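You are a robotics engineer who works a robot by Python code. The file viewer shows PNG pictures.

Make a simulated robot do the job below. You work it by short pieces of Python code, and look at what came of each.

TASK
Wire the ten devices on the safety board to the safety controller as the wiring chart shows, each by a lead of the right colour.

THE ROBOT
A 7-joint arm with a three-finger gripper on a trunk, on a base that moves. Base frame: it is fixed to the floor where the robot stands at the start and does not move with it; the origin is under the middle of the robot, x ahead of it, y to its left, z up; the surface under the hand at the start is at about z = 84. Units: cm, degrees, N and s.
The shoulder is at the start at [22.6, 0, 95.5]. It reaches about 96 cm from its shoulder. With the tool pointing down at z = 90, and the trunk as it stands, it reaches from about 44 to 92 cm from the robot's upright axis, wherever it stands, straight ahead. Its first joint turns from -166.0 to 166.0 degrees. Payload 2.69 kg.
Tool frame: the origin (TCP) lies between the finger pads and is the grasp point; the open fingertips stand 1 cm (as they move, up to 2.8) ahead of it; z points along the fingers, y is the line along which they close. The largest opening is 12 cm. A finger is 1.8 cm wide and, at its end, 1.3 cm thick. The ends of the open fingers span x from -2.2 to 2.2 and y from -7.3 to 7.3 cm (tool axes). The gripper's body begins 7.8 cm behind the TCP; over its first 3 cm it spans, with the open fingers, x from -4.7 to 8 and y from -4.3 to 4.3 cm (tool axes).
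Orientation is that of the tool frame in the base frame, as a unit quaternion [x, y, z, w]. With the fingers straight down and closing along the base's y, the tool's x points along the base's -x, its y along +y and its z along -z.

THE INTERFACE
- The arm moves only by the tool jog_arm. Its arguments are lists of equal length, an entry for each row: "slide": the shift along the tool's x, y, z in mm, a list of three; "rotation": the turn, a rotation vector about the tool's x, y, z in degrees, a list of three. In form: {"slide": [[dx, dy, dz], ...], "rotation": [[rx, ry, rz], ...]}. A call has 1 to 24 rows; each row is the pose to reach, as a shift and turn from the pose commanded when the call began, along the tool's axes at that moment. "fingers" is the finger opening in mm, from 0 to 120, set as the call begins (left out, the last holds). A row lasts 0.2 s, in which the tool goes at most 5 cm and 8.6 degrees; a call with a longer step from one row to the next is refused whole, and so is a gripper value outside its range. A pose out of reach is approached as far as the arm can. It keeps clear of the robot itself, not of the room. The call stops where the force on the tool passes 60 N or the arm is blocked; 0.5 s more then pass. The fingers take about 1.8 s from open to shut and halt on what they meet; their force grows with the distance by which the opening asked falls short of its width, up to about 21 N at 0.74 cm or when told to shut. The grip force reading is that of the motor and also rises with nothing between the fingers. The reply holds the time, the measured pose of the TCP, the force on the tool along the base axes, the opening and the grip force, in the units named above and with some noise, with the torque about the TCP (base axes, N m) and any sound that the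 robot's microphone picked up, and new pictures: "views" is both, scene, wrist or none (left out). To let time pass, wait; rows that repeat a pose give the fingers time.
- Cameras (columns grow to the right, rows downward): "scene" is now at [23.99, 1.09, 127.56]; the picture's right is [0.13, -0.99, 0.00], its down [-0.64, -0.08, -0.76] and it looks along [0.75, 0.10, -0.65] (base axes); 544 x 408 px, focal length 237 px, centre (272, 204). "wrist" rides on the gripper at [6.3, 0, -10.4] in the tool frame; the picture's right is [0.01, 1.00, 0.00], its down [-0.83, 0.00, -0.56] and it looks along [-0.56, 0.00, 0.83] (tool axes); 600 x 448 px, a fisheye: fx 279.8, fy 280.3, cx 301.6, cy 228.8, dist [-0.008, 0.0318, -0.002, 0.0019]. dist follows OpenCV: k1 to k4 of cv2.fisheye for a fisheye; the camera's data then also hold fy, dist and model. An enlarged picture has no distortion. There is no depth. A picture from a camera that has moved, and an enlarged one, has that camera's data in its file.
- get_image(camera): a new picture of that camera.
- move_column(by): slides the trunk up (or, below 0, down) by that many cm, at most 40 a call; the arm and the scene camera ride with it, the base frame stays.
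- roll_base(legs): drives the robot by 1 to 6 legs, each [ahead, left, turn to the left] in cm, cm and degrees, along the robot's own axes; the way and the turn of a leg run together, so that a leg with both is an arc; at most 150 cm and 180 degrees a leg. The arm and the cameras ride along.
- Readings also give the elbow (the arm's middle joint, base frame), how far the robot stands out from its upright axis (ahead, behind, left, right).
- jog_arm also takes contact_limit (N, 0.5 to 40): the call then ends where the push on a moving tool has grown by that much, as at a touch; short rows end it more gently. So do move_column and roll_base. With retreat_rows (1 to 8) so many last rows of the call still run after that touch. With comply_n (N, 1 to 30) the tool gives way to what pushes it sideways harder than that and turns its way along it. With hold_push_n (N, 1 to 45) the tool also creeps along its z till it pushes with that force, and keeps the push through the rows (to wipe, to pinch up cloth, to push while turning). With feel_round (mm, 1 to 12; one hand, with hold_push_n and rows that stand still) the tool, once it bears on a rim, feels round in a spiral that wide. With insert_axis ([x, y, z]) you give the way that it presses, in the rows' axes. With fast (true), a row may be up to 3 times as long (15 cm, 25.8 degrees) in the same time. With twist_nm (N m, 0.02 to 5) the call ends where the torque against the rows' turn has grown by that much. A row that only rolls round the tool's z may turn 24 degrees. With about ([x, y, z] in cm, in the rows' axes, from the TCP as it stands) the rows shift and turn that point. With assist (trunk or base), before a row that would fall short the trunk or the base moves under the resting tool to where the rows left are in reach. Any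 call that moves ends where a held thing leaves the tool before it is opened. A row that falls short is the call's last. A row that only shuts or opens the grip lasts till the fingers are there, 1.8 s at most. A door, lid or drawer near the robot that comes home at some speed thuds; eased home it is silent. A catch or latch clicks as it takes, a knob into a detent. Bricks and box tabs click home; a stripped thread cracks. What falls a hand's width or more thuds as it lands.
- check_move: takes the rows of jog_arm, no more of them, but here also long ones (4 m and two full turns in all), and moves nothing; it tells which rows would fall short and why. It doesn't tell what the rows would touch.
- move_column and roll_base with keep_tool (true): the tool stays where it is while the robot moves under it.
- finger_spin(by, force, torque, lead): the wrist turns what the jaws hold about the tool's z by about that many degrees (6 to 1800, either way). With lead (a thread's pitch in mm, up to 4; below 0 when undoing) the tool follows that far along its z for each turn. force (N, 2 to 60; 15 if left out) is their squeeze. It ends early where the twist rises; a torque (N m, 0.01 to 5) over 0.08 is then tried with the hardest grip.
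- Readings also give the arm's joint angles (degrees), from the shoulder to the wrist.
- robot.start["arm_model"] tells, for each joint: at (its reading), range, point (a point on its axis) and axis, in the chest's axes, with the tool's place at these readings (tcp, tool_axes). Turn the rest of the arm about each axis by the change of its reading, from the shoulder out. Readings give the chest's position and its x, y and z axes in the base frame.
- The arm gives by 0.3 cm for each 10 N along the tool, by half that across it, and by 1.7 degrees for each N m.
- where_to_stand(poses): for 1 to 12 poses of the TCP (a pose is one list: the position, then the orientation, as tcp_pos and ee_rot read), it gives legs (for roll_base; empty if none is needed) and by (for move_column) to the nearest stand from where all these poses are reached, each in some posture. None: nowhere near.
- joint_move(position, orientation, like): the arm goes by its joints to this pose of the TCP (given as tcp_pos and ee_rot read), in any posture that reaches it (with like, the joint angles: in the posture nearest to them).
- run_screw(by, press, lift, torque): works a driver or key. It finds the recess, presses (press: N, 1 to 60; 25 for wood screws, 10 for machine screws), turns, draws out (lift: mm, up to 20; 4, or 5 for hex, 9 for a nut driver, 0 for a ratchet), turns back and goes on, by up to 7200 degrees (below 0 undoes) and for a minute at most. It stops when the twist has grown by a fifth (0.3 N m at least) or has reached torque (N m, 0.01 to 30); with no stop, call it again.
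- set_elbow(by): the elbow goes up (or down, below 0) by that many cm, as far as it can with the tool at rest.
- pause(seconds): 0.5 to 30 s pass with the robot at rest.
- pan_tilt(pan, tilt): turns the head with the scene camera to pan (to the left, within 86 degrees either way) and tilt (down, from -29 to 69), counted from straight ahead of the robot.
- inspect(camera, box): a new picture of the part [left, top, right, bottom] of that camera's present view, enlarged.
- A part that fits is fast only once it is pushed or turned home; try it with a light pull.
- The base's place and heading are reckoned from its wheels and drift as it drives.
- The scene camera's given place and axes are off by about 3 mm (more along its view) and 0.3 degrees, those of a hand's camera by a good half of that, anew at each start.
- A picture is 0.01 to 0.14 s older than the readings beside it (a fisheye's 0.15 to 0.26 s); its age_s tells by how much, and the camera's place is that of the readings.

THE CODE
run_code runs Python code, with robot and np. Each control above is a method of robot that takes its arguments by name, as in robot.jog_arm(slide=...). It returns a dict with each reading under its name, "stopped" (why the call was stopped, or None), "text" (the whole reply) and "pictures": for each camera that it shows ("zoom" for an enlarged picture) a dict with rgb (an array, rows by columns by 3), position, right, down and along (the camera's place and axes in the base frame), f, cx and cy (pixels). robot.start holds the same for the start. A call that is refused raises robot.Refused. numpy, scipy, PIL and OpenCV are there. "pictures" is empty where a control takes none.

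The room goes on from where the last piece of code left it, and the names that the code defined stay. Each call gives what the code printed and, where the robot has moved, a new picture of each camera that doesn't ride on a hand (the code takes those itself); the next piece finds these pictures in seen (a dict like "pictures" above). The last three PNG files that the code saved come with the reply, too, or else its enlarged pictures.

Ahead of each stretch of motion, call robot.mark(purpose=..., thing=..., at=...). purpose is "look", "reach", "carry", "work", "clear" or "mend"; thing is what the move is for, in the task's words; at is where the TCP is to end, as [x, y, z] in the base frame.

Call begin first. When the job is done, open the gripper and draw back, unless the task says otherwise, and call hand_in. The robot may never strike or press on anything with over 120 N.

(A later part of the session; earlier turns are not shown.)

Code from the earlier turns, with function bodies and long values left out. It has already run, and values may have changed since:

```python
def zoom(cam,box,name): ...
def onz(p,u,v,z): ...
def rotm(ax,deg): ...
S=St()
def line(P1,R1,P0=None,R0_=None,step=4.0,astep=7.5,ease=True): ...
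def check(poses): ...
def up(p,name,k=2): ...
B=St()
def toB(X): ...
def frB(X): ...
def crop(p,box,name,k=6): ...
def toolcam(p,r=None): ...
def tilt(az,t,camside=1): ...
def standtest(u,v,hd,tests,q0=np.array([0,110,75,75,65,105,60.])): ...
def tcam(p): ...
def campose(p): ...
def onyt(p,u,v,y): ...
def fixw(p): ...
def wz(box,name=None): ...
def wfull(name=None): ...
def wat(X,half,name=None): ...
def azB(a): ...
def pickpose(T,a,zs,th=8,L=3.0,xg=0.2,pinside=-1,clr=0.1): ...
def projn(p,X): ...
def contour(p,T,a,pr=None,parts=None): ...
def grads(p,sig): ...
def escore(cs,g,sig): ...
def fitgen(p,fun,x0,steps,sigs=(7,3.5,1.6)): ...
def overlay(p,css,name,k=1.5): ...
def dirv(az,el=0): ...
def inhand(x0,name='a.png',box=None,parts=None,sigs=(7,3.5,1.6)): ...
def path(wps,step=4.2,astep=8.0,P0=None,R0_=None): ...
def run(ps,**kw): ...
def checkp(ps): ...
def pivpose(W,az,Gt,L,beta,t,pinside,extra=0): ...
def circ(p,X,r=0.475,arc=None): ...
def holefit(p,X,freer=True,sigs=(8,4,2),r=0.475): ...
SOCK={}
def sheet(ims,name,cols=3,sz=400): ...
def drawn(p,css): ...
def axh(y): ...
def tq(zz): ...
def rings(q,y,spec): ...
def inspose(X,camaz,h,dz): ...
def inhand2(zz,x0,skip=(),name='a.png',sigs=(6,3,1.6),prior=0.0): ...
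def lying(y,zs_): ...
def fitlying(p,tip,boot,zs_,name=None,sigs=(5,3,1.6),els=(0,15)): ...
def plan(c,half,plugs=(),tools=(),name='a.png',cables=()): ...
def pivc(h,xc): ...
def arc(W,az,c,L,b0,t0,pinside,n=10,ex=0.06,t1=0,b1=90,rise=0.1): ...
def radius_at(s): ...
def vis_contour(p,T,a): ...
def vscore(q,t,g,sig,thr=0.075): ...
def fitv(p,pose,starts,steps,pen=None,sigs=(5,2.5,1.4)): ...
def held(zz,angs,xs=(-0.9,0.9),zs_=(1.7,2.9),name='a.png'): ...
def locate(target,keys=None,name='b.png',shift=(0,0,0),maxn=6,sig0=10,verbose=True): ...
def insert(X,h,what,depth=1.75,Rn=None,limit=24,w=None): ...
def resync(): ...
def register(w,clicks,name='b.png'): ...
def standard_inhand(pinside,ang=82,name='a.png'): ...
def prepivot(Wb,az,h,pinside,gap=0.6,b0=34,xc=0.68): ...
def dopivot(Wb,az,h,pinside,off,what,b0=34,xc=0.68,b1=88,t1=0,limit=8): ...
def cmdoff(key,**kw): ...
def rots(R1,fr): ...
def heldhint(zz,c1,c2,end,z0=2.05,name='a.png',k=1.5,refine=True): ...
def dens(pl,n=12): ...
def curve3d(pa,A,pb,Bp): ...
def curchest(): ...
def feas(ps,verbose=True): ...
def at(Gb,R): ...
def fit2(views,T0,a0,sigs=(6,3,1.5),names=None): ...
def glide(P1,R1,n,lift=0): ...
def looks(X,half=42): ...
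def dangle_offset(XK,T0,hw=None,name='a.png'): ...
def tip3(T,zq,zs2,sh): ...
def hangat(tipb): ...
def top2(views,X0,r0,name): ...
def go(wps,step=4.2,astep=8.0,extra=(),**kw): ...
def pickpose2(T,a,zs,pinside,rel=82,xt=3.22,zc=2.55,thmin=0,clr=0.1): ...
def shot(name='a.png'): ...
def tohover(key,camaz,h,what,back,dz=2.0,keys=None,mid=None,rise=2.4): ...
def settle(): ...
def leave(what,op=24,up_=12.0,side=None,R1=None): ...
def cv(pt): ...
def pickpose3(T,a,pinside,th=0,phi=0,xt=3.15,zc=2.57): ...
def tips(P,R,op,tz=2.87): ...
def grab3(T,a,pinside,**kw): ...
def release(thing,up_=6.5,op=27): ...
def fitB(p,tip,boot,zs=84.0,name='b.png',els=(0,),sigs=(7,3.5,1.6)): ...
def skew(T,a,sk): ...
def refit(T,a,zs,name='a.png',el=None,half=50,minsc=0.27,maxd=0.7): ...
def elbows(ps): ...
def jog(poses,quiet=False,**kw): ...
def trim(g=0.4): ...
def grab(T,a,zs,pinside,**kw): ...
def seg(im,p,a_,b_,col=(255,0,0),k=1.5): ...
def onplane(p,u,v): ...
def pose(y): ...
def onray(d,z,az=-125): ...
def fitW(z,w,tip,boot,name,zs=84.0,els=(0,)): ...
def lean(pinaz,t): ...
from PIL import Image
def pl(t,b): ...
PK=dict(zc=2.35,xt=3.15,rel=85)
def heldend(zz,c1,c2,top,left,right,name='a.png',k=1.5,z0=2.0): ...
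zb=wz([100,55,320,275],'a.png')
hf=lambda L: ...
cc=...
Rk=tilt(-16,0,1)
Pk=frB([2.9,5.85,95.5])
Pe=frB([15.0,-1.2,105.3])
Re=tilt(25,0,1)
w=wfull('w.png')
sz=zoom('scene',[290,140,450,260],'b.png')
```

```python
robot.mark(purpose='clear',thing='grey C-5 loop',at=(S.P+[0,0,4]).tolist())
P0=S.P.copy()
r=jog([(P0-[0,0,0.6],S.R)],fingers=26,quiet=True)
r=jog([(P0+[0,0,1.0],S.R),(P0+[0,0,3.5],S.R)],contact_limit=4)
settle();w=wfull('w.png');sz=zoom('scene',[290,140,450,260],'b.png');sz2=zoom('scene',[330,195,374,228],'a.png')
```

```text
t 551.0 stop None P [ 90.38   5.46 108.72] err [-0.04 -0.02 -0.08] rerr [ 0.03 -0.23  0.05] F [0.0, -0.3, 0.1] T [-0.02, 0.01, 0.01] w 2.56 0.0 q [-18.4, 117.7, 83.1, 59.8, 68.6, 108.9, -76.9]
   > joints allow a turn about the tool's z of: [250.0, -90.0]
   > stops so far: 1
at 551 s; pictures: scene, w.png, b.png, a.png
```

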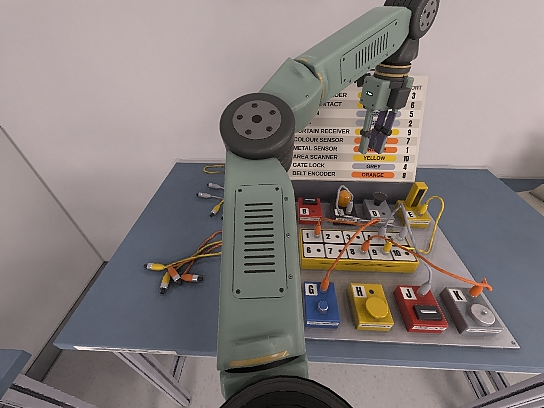

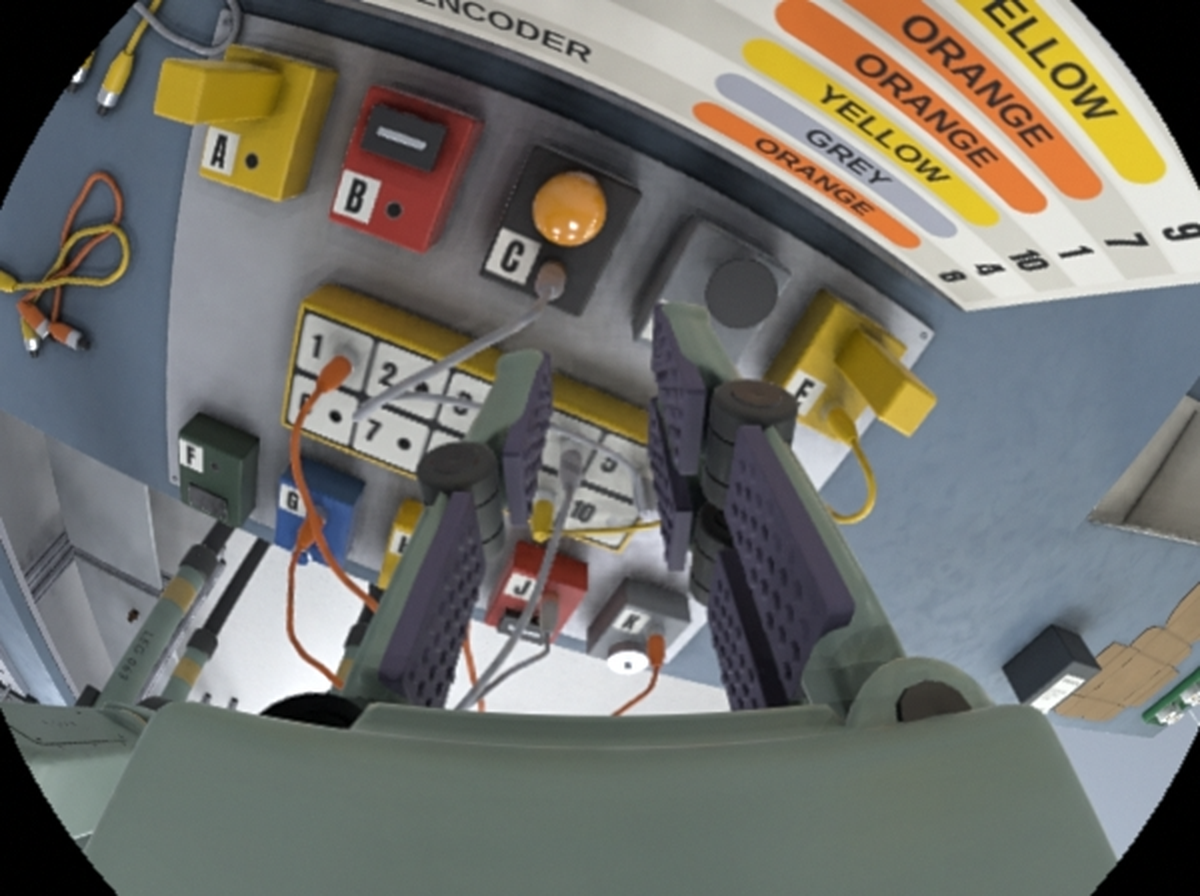

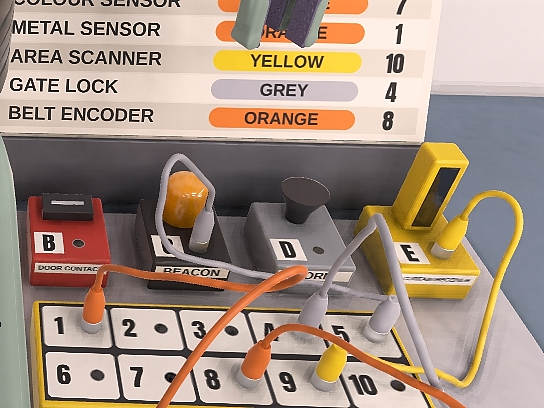

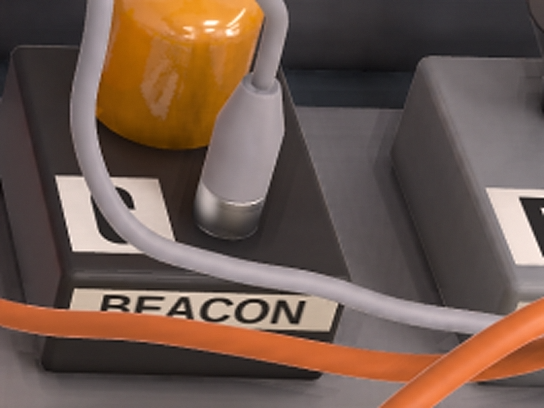

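```python
zb=wz([160,120,340,300],'a.png')
Bp_=[(207,210),(213,190),(203,175),(185,158),(172,153),(163,165),(161,200),(160,230),(172,250),(205,260),(240,268),(280,277),(330,288),(360,297),(388,298)]
pts=[(540,305),(490,340),(440,370),(395,395),(362,415),(400,397),(440,398),(475,404),(570,437),(610,452)]
cc=curve3d(w,[(x/2,y/2) for x,y in pts],sz,Bp_)
```

```text
(270.0, 152.5) [208. 205.] [11.98  0.67 93.12] 0.0
(245.0, 170.0) [191. 256.] [ 8.28  2.34 90.96] 0.01
(220.0, 185.0) [191. 164.] [ 9.73  3.63 98.83] 0.06
(197.5, 197.5) [181. 156.] [  8.69   4.87 100.23] 0.0
(181.0, 207.5) [172. 153.] [  7.83   5.81 101.12] 0.0
(200.0, 198.5) [184. 158.] [  8.64   4.65 100.16] 0.03
(220.0, 199.0) [188. 255.] [ 5.37  3.65 93.73] 0.03
(237.5, 202.0) [211. 261.] [ 5.44  1.83 93.08] 0.1
(285.0, 218.5) [288. 279.] [ 5.01 -3.96 91.92] 0.05
(305.0, 226.0) [322. 286.] [ 4.81 -6.55 91.45] 0.07
at 551 s; pictures: a.png
```

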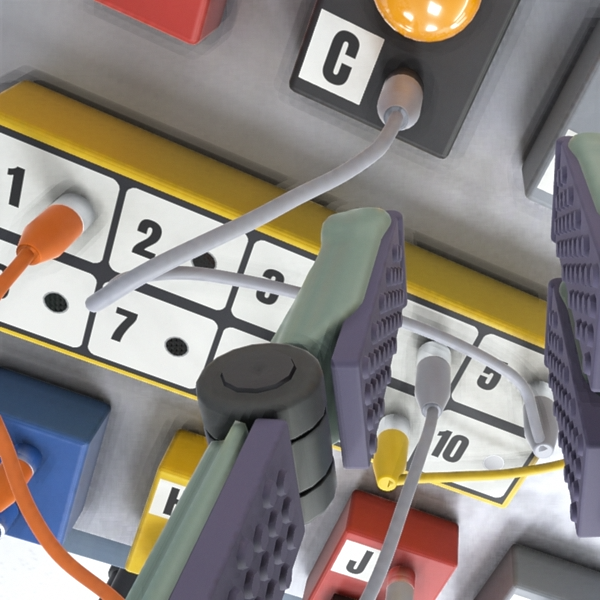

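```python
sz=zoom('scene',[138,240,214,297],'a.png')
Image.fromarray(sz['rgb']).resize((1088,816),Image.BICUBIC).save('a.png')
zb=wz([0,75,110,185],'b.png')
```

```text
at 551 s; pictures: a.png, b.png
```

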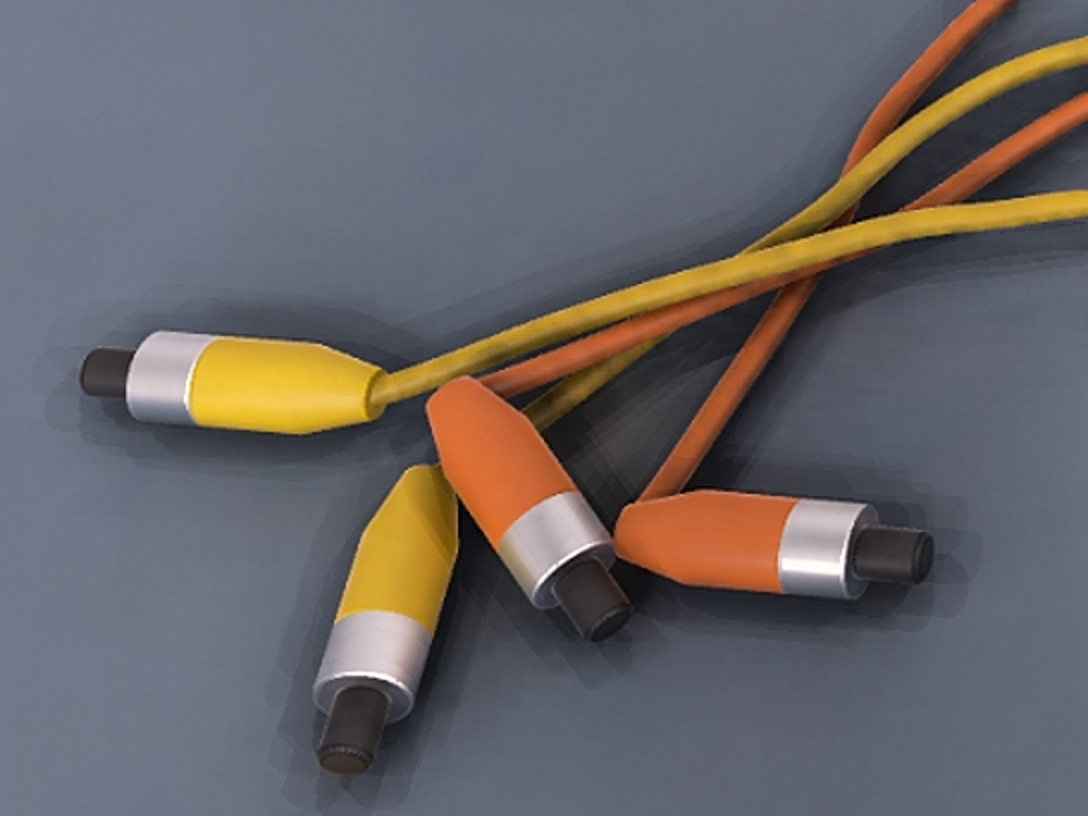

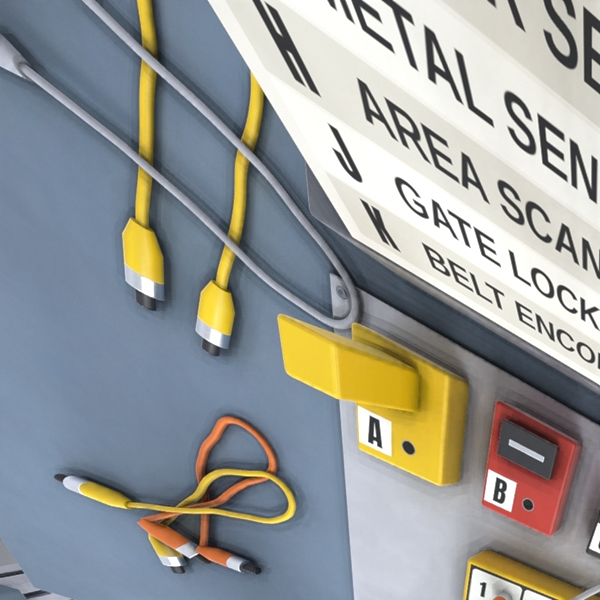

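```python
Ty,ay=fitlying(sz,(42,186),(190,196),84.0,'b.png',sigs=(7,4,2.5,1.6),els=(0,))[:2]
P,R=pickpose2(Ty,ay,84.0,1,**PK)
trim()
caz=azB(ay)
wps=[(frB([10,14,107.5]),tilt(35,0,1)),(frB([1,38,99]),tilt(62,0,1)),(P+[0,0,3.0],R)]
print(elbows(path(wps)))
robot.mark(purpose='reach',thing='yellow lead for H-10: first plug',at=P.tolist())
r=go(wps,extra=[(P,R)],fingers=22)
settle();w=wfull('w.png')
Ty,ay=refit(Ty,ay,84.0,el=0,maxd=1.0)
```

```text
tip [-5.33 53.08 84.74] boot [-5.61 47.99 84.78] az 86.9 el 0.4 score 0.383
pick: tilt 4.6 finger clearance 0.1 tip in tool [3.15 0.   2.59]
[-40.98  54.64 110.11]
t 555.1 stop None P [79.51 59.02 90.03] err [ 0.11 -0.26 -0.04] rerr [-0.29 -0.15 -0.14] F [-0.1, -0.2, -0.6] T [-0.03, 0.04, -0.02] w 2.17 0.1 q [-102.3, 101.5, 80.5, 111.9, 80.0, 95.0, -102.8]
   > joints allow a turn about the tool's z of: [270.0, -70.0]
   > stops so far: 1
refit tip [-5.48 53.12 84.75] az 86.7 el 0 score 0.343 moved [-0.15  0.04  0.01]
at 556 s; pictures: scene, b.png, w.png, a.png
```

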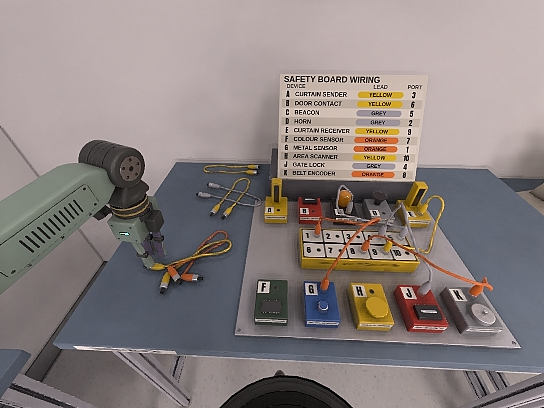

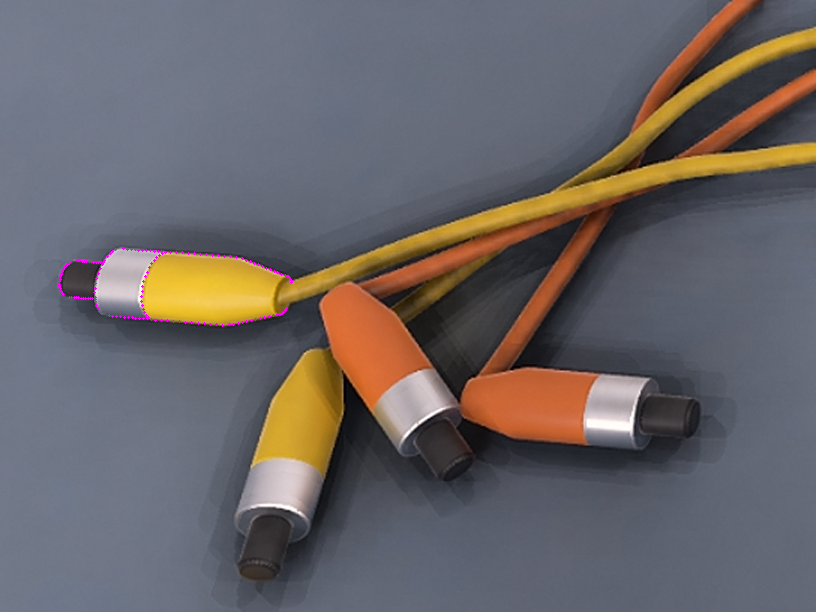

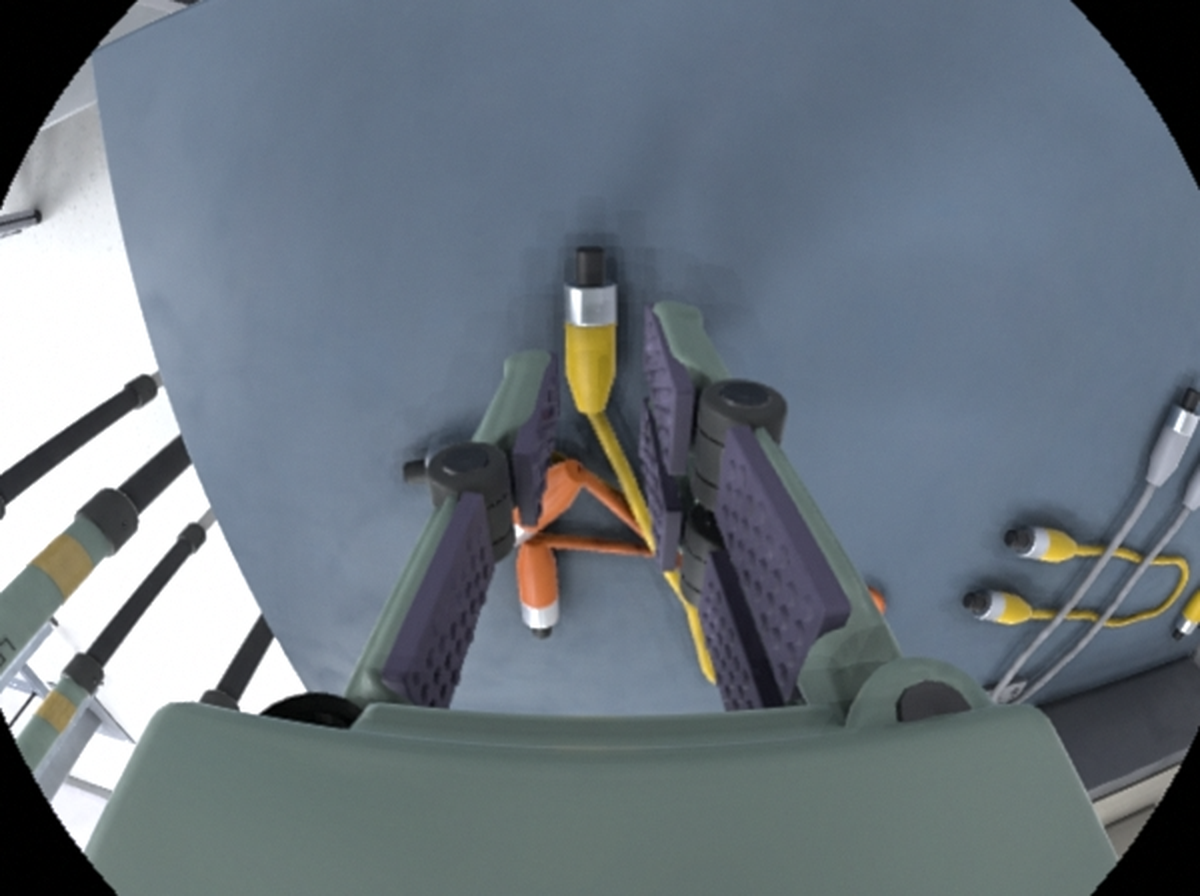

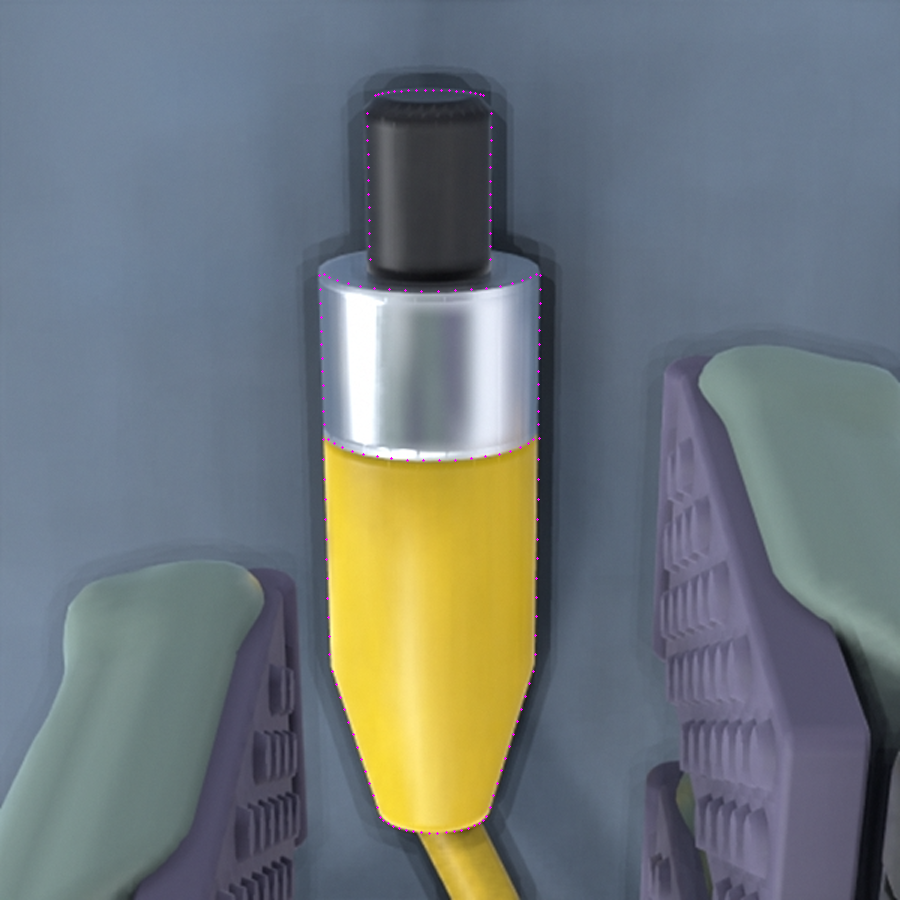

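```python
h=grab(Ty,ay,84.0,1,**PK);print(h)
settle();h,zz=standard_inhand(1,85,'a.png');print(pivc(h,0.68))
Wb=[-12.2,24.6,87.15];az=-90
P,R=prepivot(Wb,az,h,1)
Ph=P+[0,0,2.2]-0.6*(B.R@dirv(az))
wps=[(S.P+[0,0,5],S.R),(frB([-1.5,47,101]),tilt(45,0,1)),(frB([-3,38,103]),tilt(-25,0,1)),(frB([-9.5,30,98]),tilt(-75,12,1)),(Ph,R)]
ps=path(wps);print(len(ps),elbows(ps));feas(ps[::4]+[(P,R)])
```

```text
pick: tilt 5.0 finger clearance 0.1 tip in tool [3.15 0.   2.62]
grip 1.49 6.2 z err -0.04108778870173069
[ 3.15  0.    2.62 85.    0.  ]
held: tip [3.03 0.02 2.64] angle [84.87  0.33] G3 [0.04 0.01 2.37] score 0.899
(array([0.68, 0.  , 2.43]), np.float64(2.359426819138396))
26 [-41.29  54.7  109.7 ]
[-5.77 49.92 89.13] [-102.  101.   82.  113.   81.   94. -103.] 0.0
[-3.04 48.58 98.96] [-96. 105.  72. 102.  73. 104. -76.] 0.0
[ -1.39  45.38 101.73] [-91. 105.  68.  99.  71. 109. -50.] 0.0
[ -2.02  41.32 102.75] [-88. 103.  63. 103.  70. 112. -26.] 0.0
[ -3.51  36.92 102.85] [-85. 101.  60. 109.  68. 115.  -4.] 0.0
[-7.74 31.82 99.8 ] [-84. 102.  61. 123.  66. 115.  13.] 0.0
[-11.74  27.81  93.85] [-76. 106.  70. 140.  72. 115.  18.] 0.0
[-12.2   26.8   90.59] [-72. 106.  76. 143.  76. 114.  14.] 0.0
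at 558 s; pictures: scene, a.png
```

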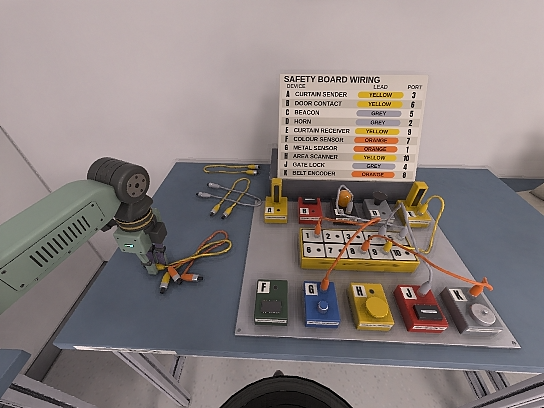

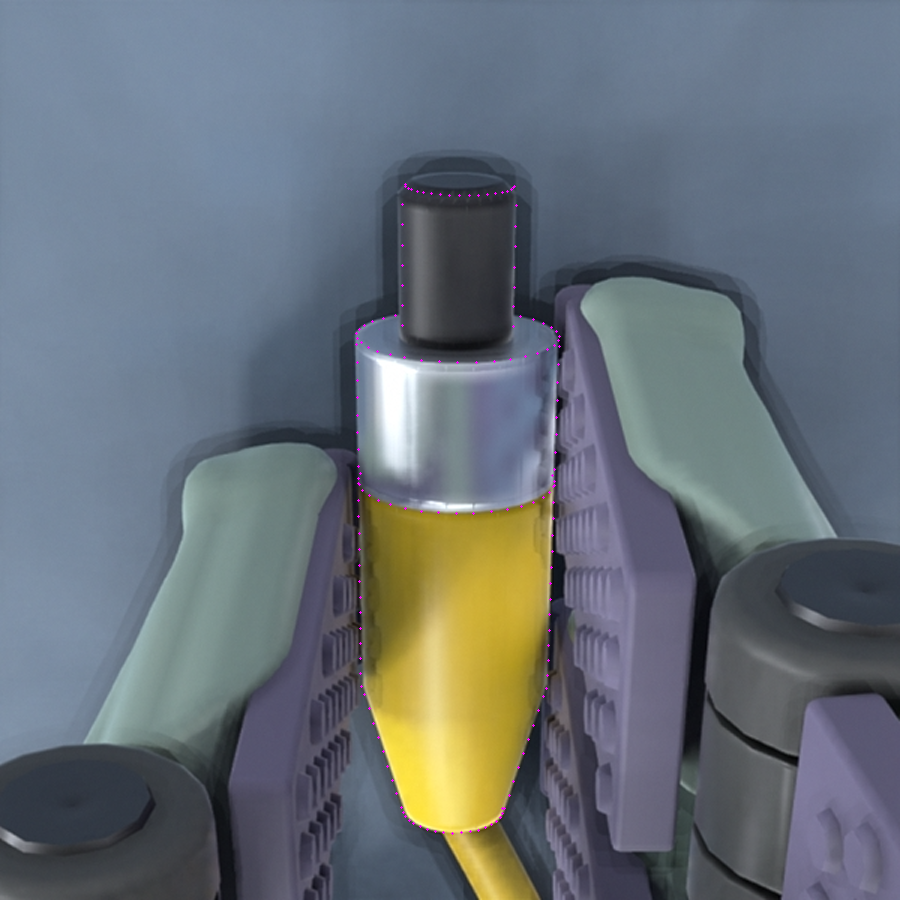

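```python
Wb=[-11.8,24.6,87.15];az=-88
P,R=prepivot(Wb,az,h,1)
Ph=P+[0,0,2.2]-0.6*(B.R@dirv(az))
wps=[(S.P+[0,0,5],S.R),(frB([-0.5,48,102]),tilt(45,0,1)),(frB([-2,39,104]),tilt(-25,0,1)),(frB([-9,30.5,98]),tilt(-75,12,1)),(Ph,R)]
robot.mark(purpose='carry',thing='yellow lead for H-10: first plug, to device F\'s side wall to stand it upright',at=Ph.tolist())
r=go(wps,extra=[(P,R)])
settle()
h,zz=standard_inhand(1,85,'a.png')
off=cmdoff('F',keys=['F','6','7'])
w=wfull('w.png');print(checkp([(P,R)]))
```

```text
t 564.0 stop None P [69.06 38.29 92.63] err [-0.04 -0.16 -0.16] rerr [ 0.22  0.18 -0.23] F [-0.3, 0.6, -0.5] T [-0.01, -0.01, -0.01] w 1.49 6.4 q [-75.8, 114.8, 74.9, 140.6, 71.5, 107.7, 18.0]
   > joints allow a turn about the tool's z of: [150.0, -10.0]
   > stops so far: 1
held: tip [ 3.21 -0.01  2.22] angle [88.45 -0.77] G3 [0.21 0.03 2.14] score 0.806
   F [-0.01  0.21  0.  ] 0.463 0.47 True
offset of F [-0.01  0.21  0.  ] from ['F']
commanded offset [-0.17  0.21 -0.05]
every row is in reach
at 565 s; pictures: scene, a.png, b.png, w.png
```

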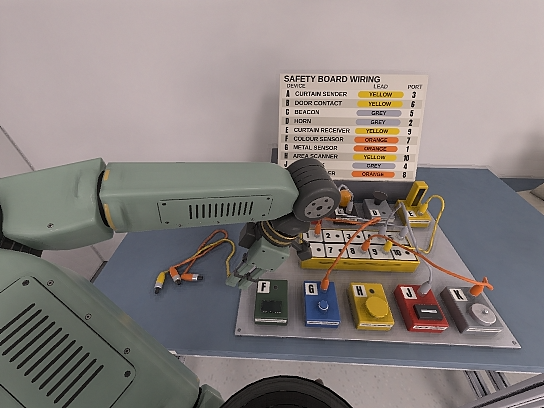

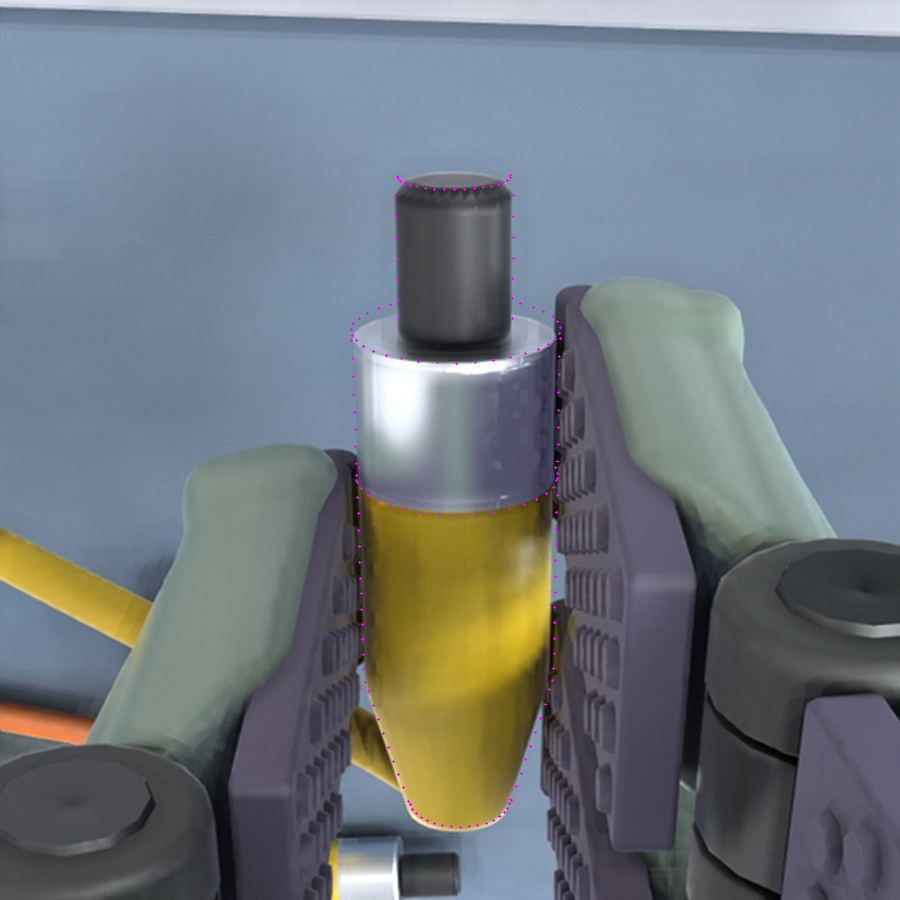

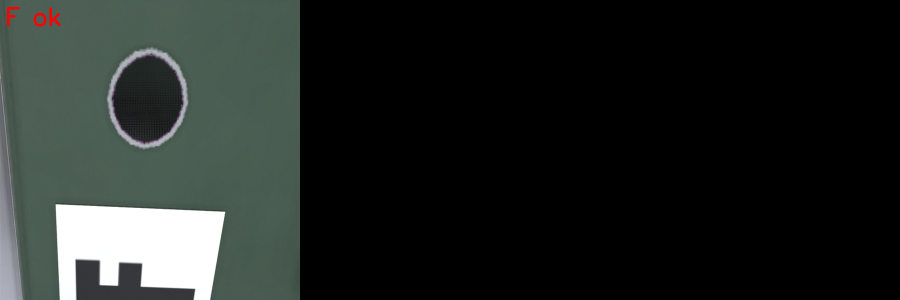

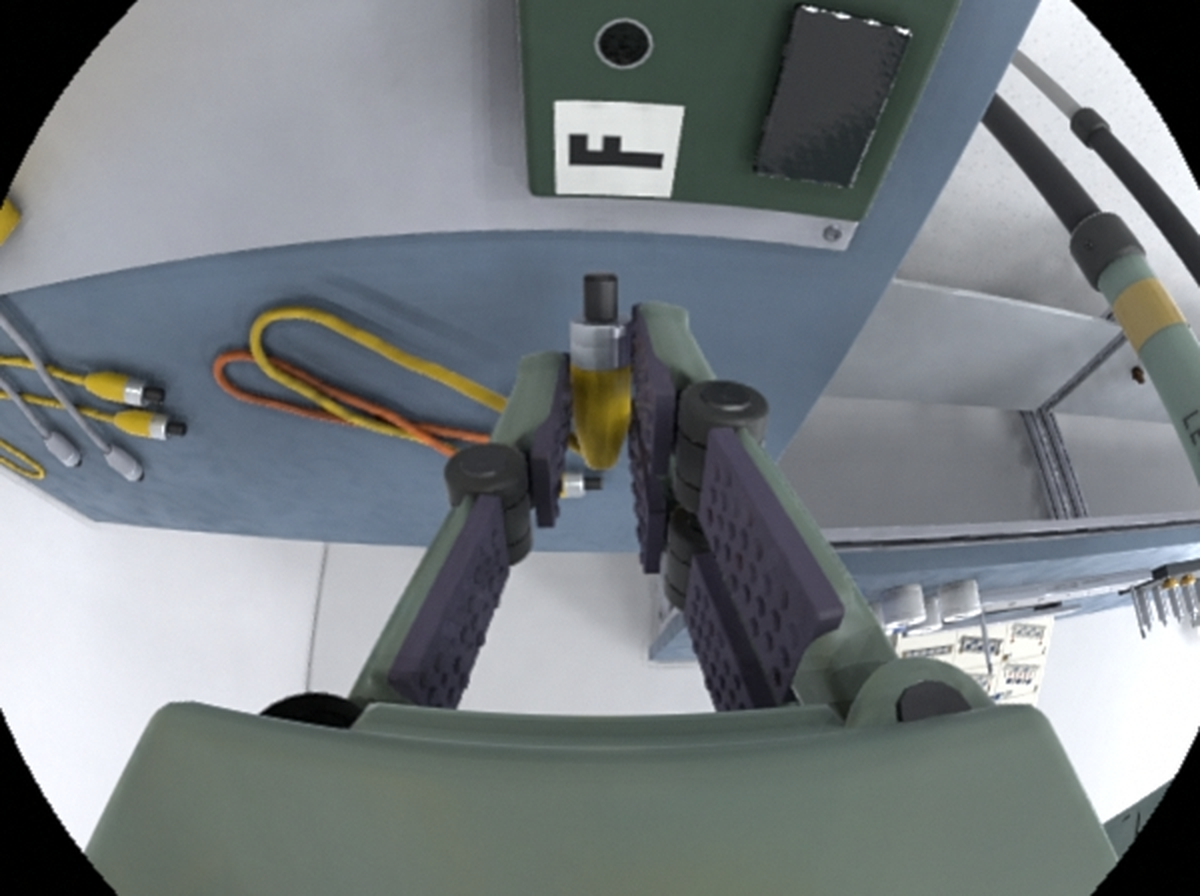

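```python
h=np.array([3.05,0.01,2.6,85.2,0])
print([toB(onz(w,q[0]/2,q[1]/2,87.85)) for q in [(540,197),(700,203),(858,221)]])
r=dopivot(Wb,az,h,1,off,'yellow lead for H-10, first plug',b1=86)
settle();zz=shot('a.png');w=wfull('w.png')
```

```text
[array([-10.21,  24.67,  87.85]), array([-13.96,  24.67,  87.85]), array([-18.08,  24.64,  87.85])]
t 567.9 stop None P [68.84 37.13 91.9 ] err [ 0.1   0.04 -0.04] rerr [-0.1  -0.24 -0.09] F [0.5, 1.1, -1.0] T [0.06, 0.02, -0.01] w 1.49 6.6 q [-91.2, 101.0, 67.8, 139.5, 66.1, 95.3, 31.4]
   > joints allow a turn about the tool's z of: [140.0, -50.0]
   > stops so far: 1
at 569 s; pictures: scene, a.png, w.png
```

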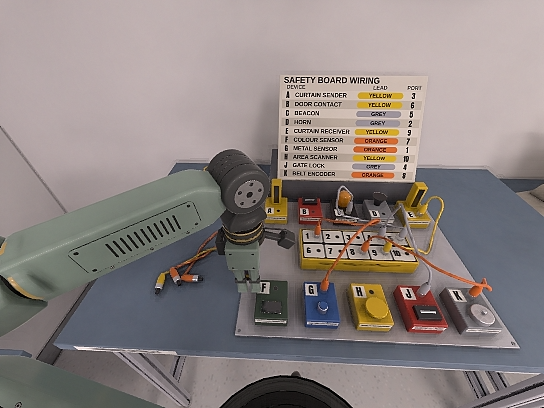

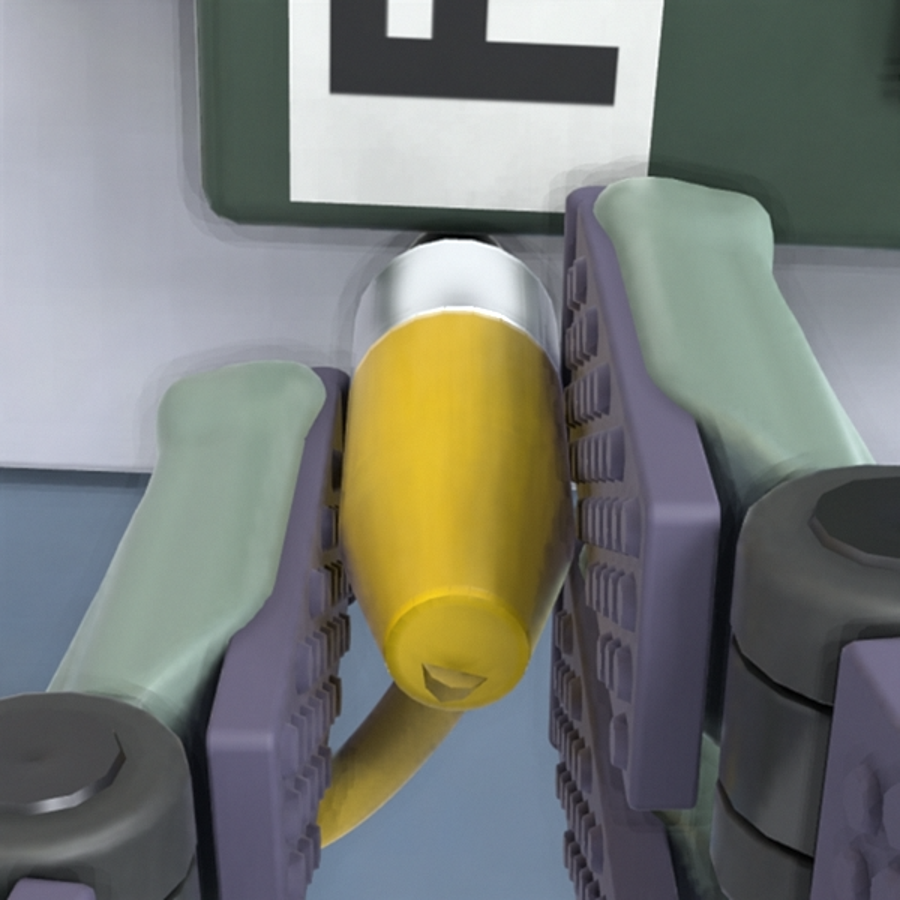

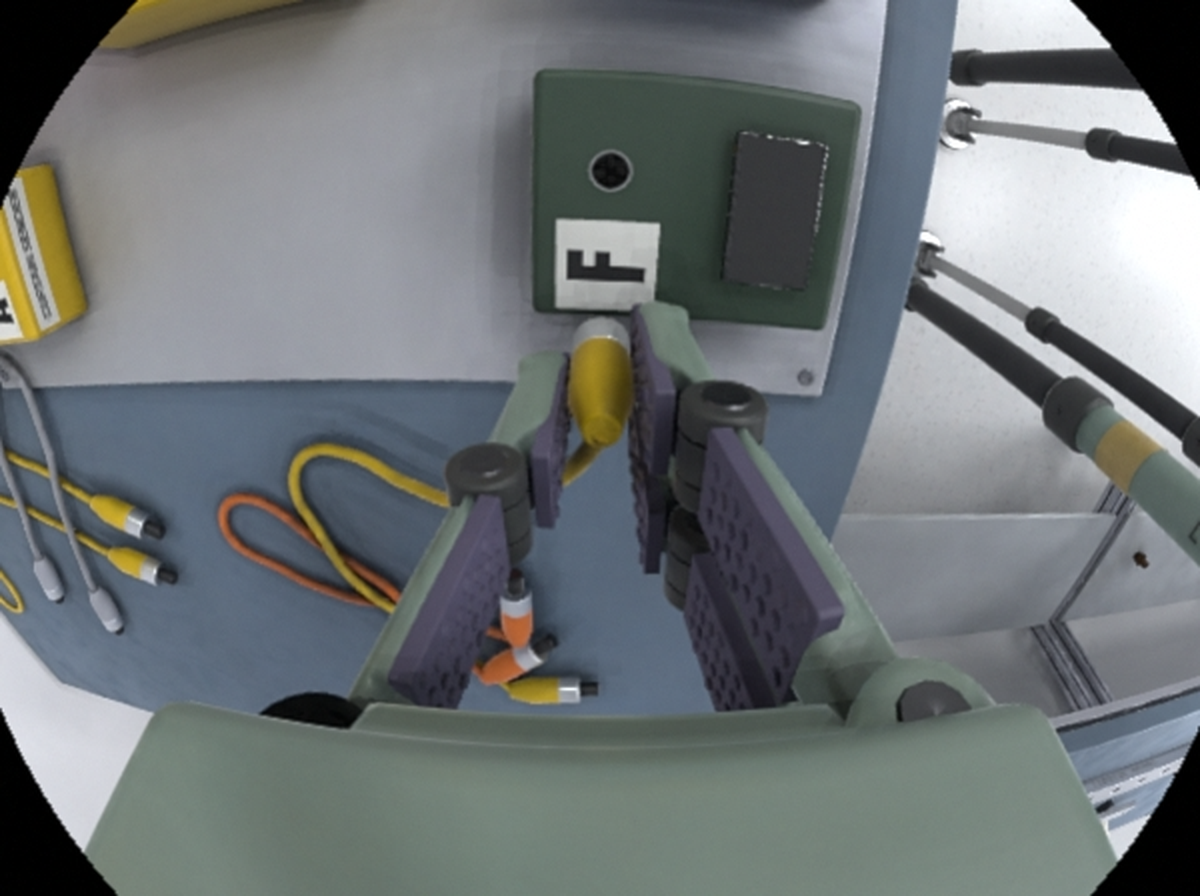

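```python
h=heldend(zz,239,308,587,385,530,'c.png',z0=1.9)
hB=heldhint(zz,239,308,587,z0=1.9,name='b.png')
h=0.5*(h+hB)
caz=-172
P1,R1=inspose(frB(SOCK['H']),caz,h,2.2)
def leanR(caz,t,az0=0):
    "vertical tool with camera at caz, then leaned by t toward board azimuth az0"
    ax=B.R@dirv(az0+90);return rotm(ax,t)@tilt(caz,0,1)
print(B.R.T@(-leanR(-120,8)[:,2]))
mid=[(frB([-16,19.5,98]),leanR(-105,7)),(frB([-17.2,10,98.8]),leanR(-135,5)),(frB([-15,2.5,98]),leanR(-162,2))]
wps=[(S.P+[0,0,2.4],S.R)]+mid+[(P1,R1)]
ps=path(wps);print(elbows(ps),checkp(ps));feas(ps[::2]);print(toB(P1))
```

```text
end fit G3 [0.72 0.02 1.66] angle 4.497371426742908 tip [0.95 0.02 4.65] res [ 0.17 -0.22  0.04  0.3  -0.3  -0.95]
hint fit [0.62 0.02 1.9  5.27 0.  ] [-0.07  0.1  -0.03 -0.02]
held: tip [0.92 0.03 4.8 ] angle [5.76 0.2 ] G3 [0.62 0.02 1.81]
[ 0.14 -0.    0.99]
[-34.28  53.89 111.57] every row is in reach
[-12.01  26.    93.98] [-91. 102.  65. 138.  63.  97.  32.] 0.0
[-15.25  21.17  97.63] [-84. 106.  58. 137.  51. 100.  35.] 0.0
[-16.92  15.79  98.48] [-74. 108.  56. 138.  47.  99.  38.] 0.0
[-17.33  10.95  98.79] [-63. 109.  56. 137.  47.  97.  44.] 0.0
[-16.37   6.38  98.63] [-53. 109.  59. 134.  51.  96.  53.] 0.0
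[-14.93   2.36  97.95] [-44. 109.  63. 131.  56.  97.  63.] 0.0
[-11.41   0.61  94.99] [-40. 108.  69. 131.  68.  95.  72.] 0.0
[-11.41   0.61  94.99]
at 569 s; pictures: scene, c.png, b.png
```

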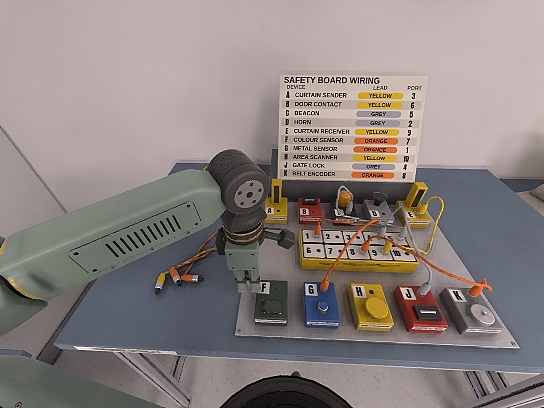

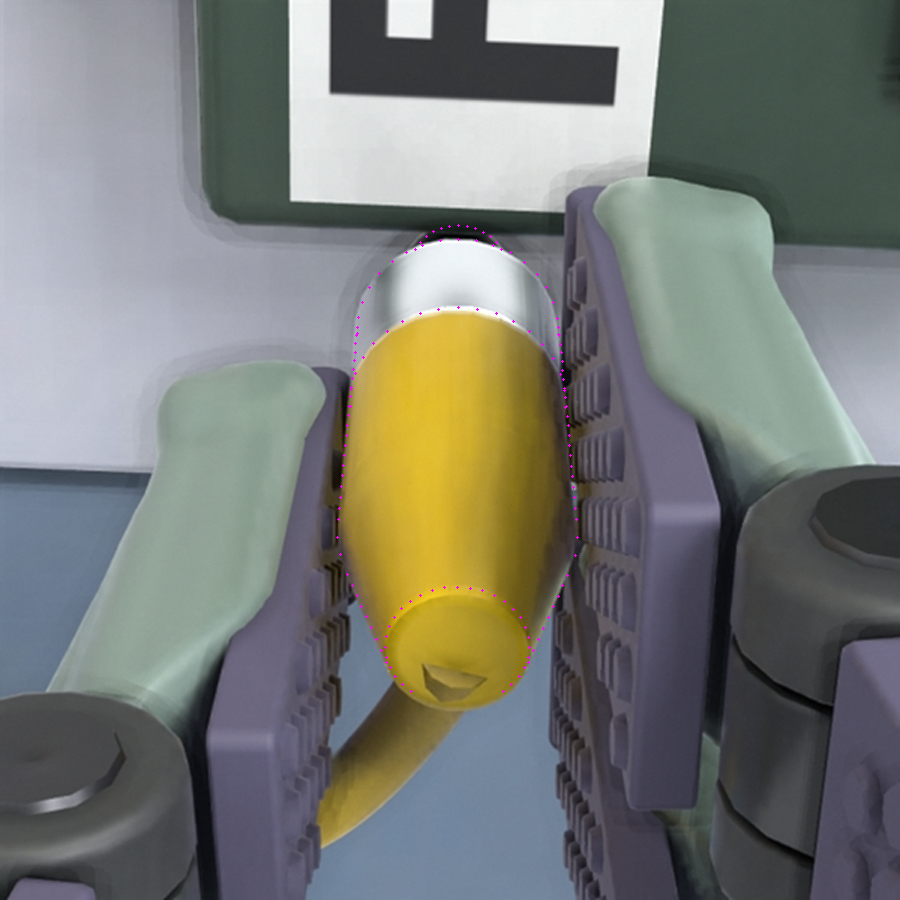

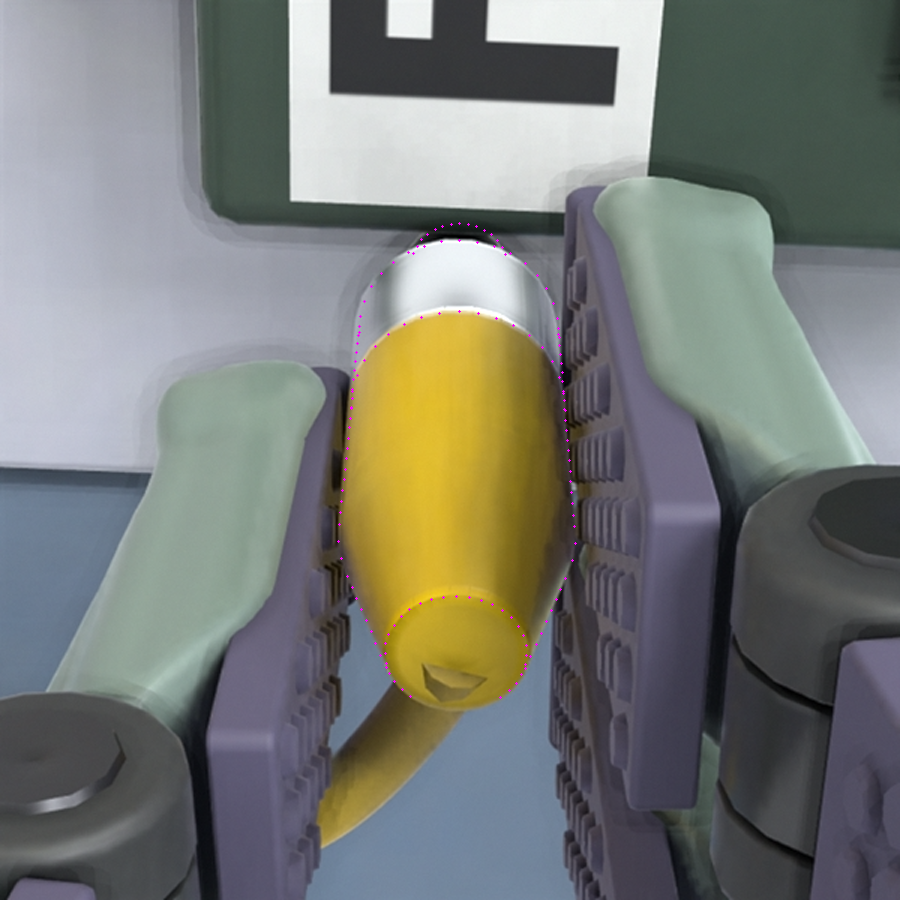

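```python
X,zz=tohover('H',caz,h,'yellow lead: first plug to device H',-(B.R@dirv(az)),dz=2.2,keys=['H','F','7','6','10'],mid=mid,rise=2.4)
```

```text
t 572.9 stop None P [64.78 11.93 94.93] err [ 0.01 -0.07 -0.06] rerr [0.09 0.31 0.06] F [-0.7, 1.0, -0.9] T [-0.02, -0.01, 0.04] w 1.49 20.6 q [-40.2, 107.5, 68.4, 130.6, 67.6, 95.5, 72.4]
   > joints allow a turn about the tool's z of: [100.0, -250.0]
   > stops so far: 1
   H [-0.12  0.11  0.  ] 0.462 0.46 True
   F [-0.13  0.07  0.  ] 0.486 0.3 False
   7 [ 0.37 -0.28  0.  ] 0.468 0.14 False
   6 [-0.54 -0.29  0.  ] 0.498 0.08 False
   10 [-0.21  0.2   0.  ] 0.462 0.46 True
offset of H [-0.1   0.12 -0.05] from ['H', '10']
at 574 s; pictures: scene, a.png, b.png, w.png
```

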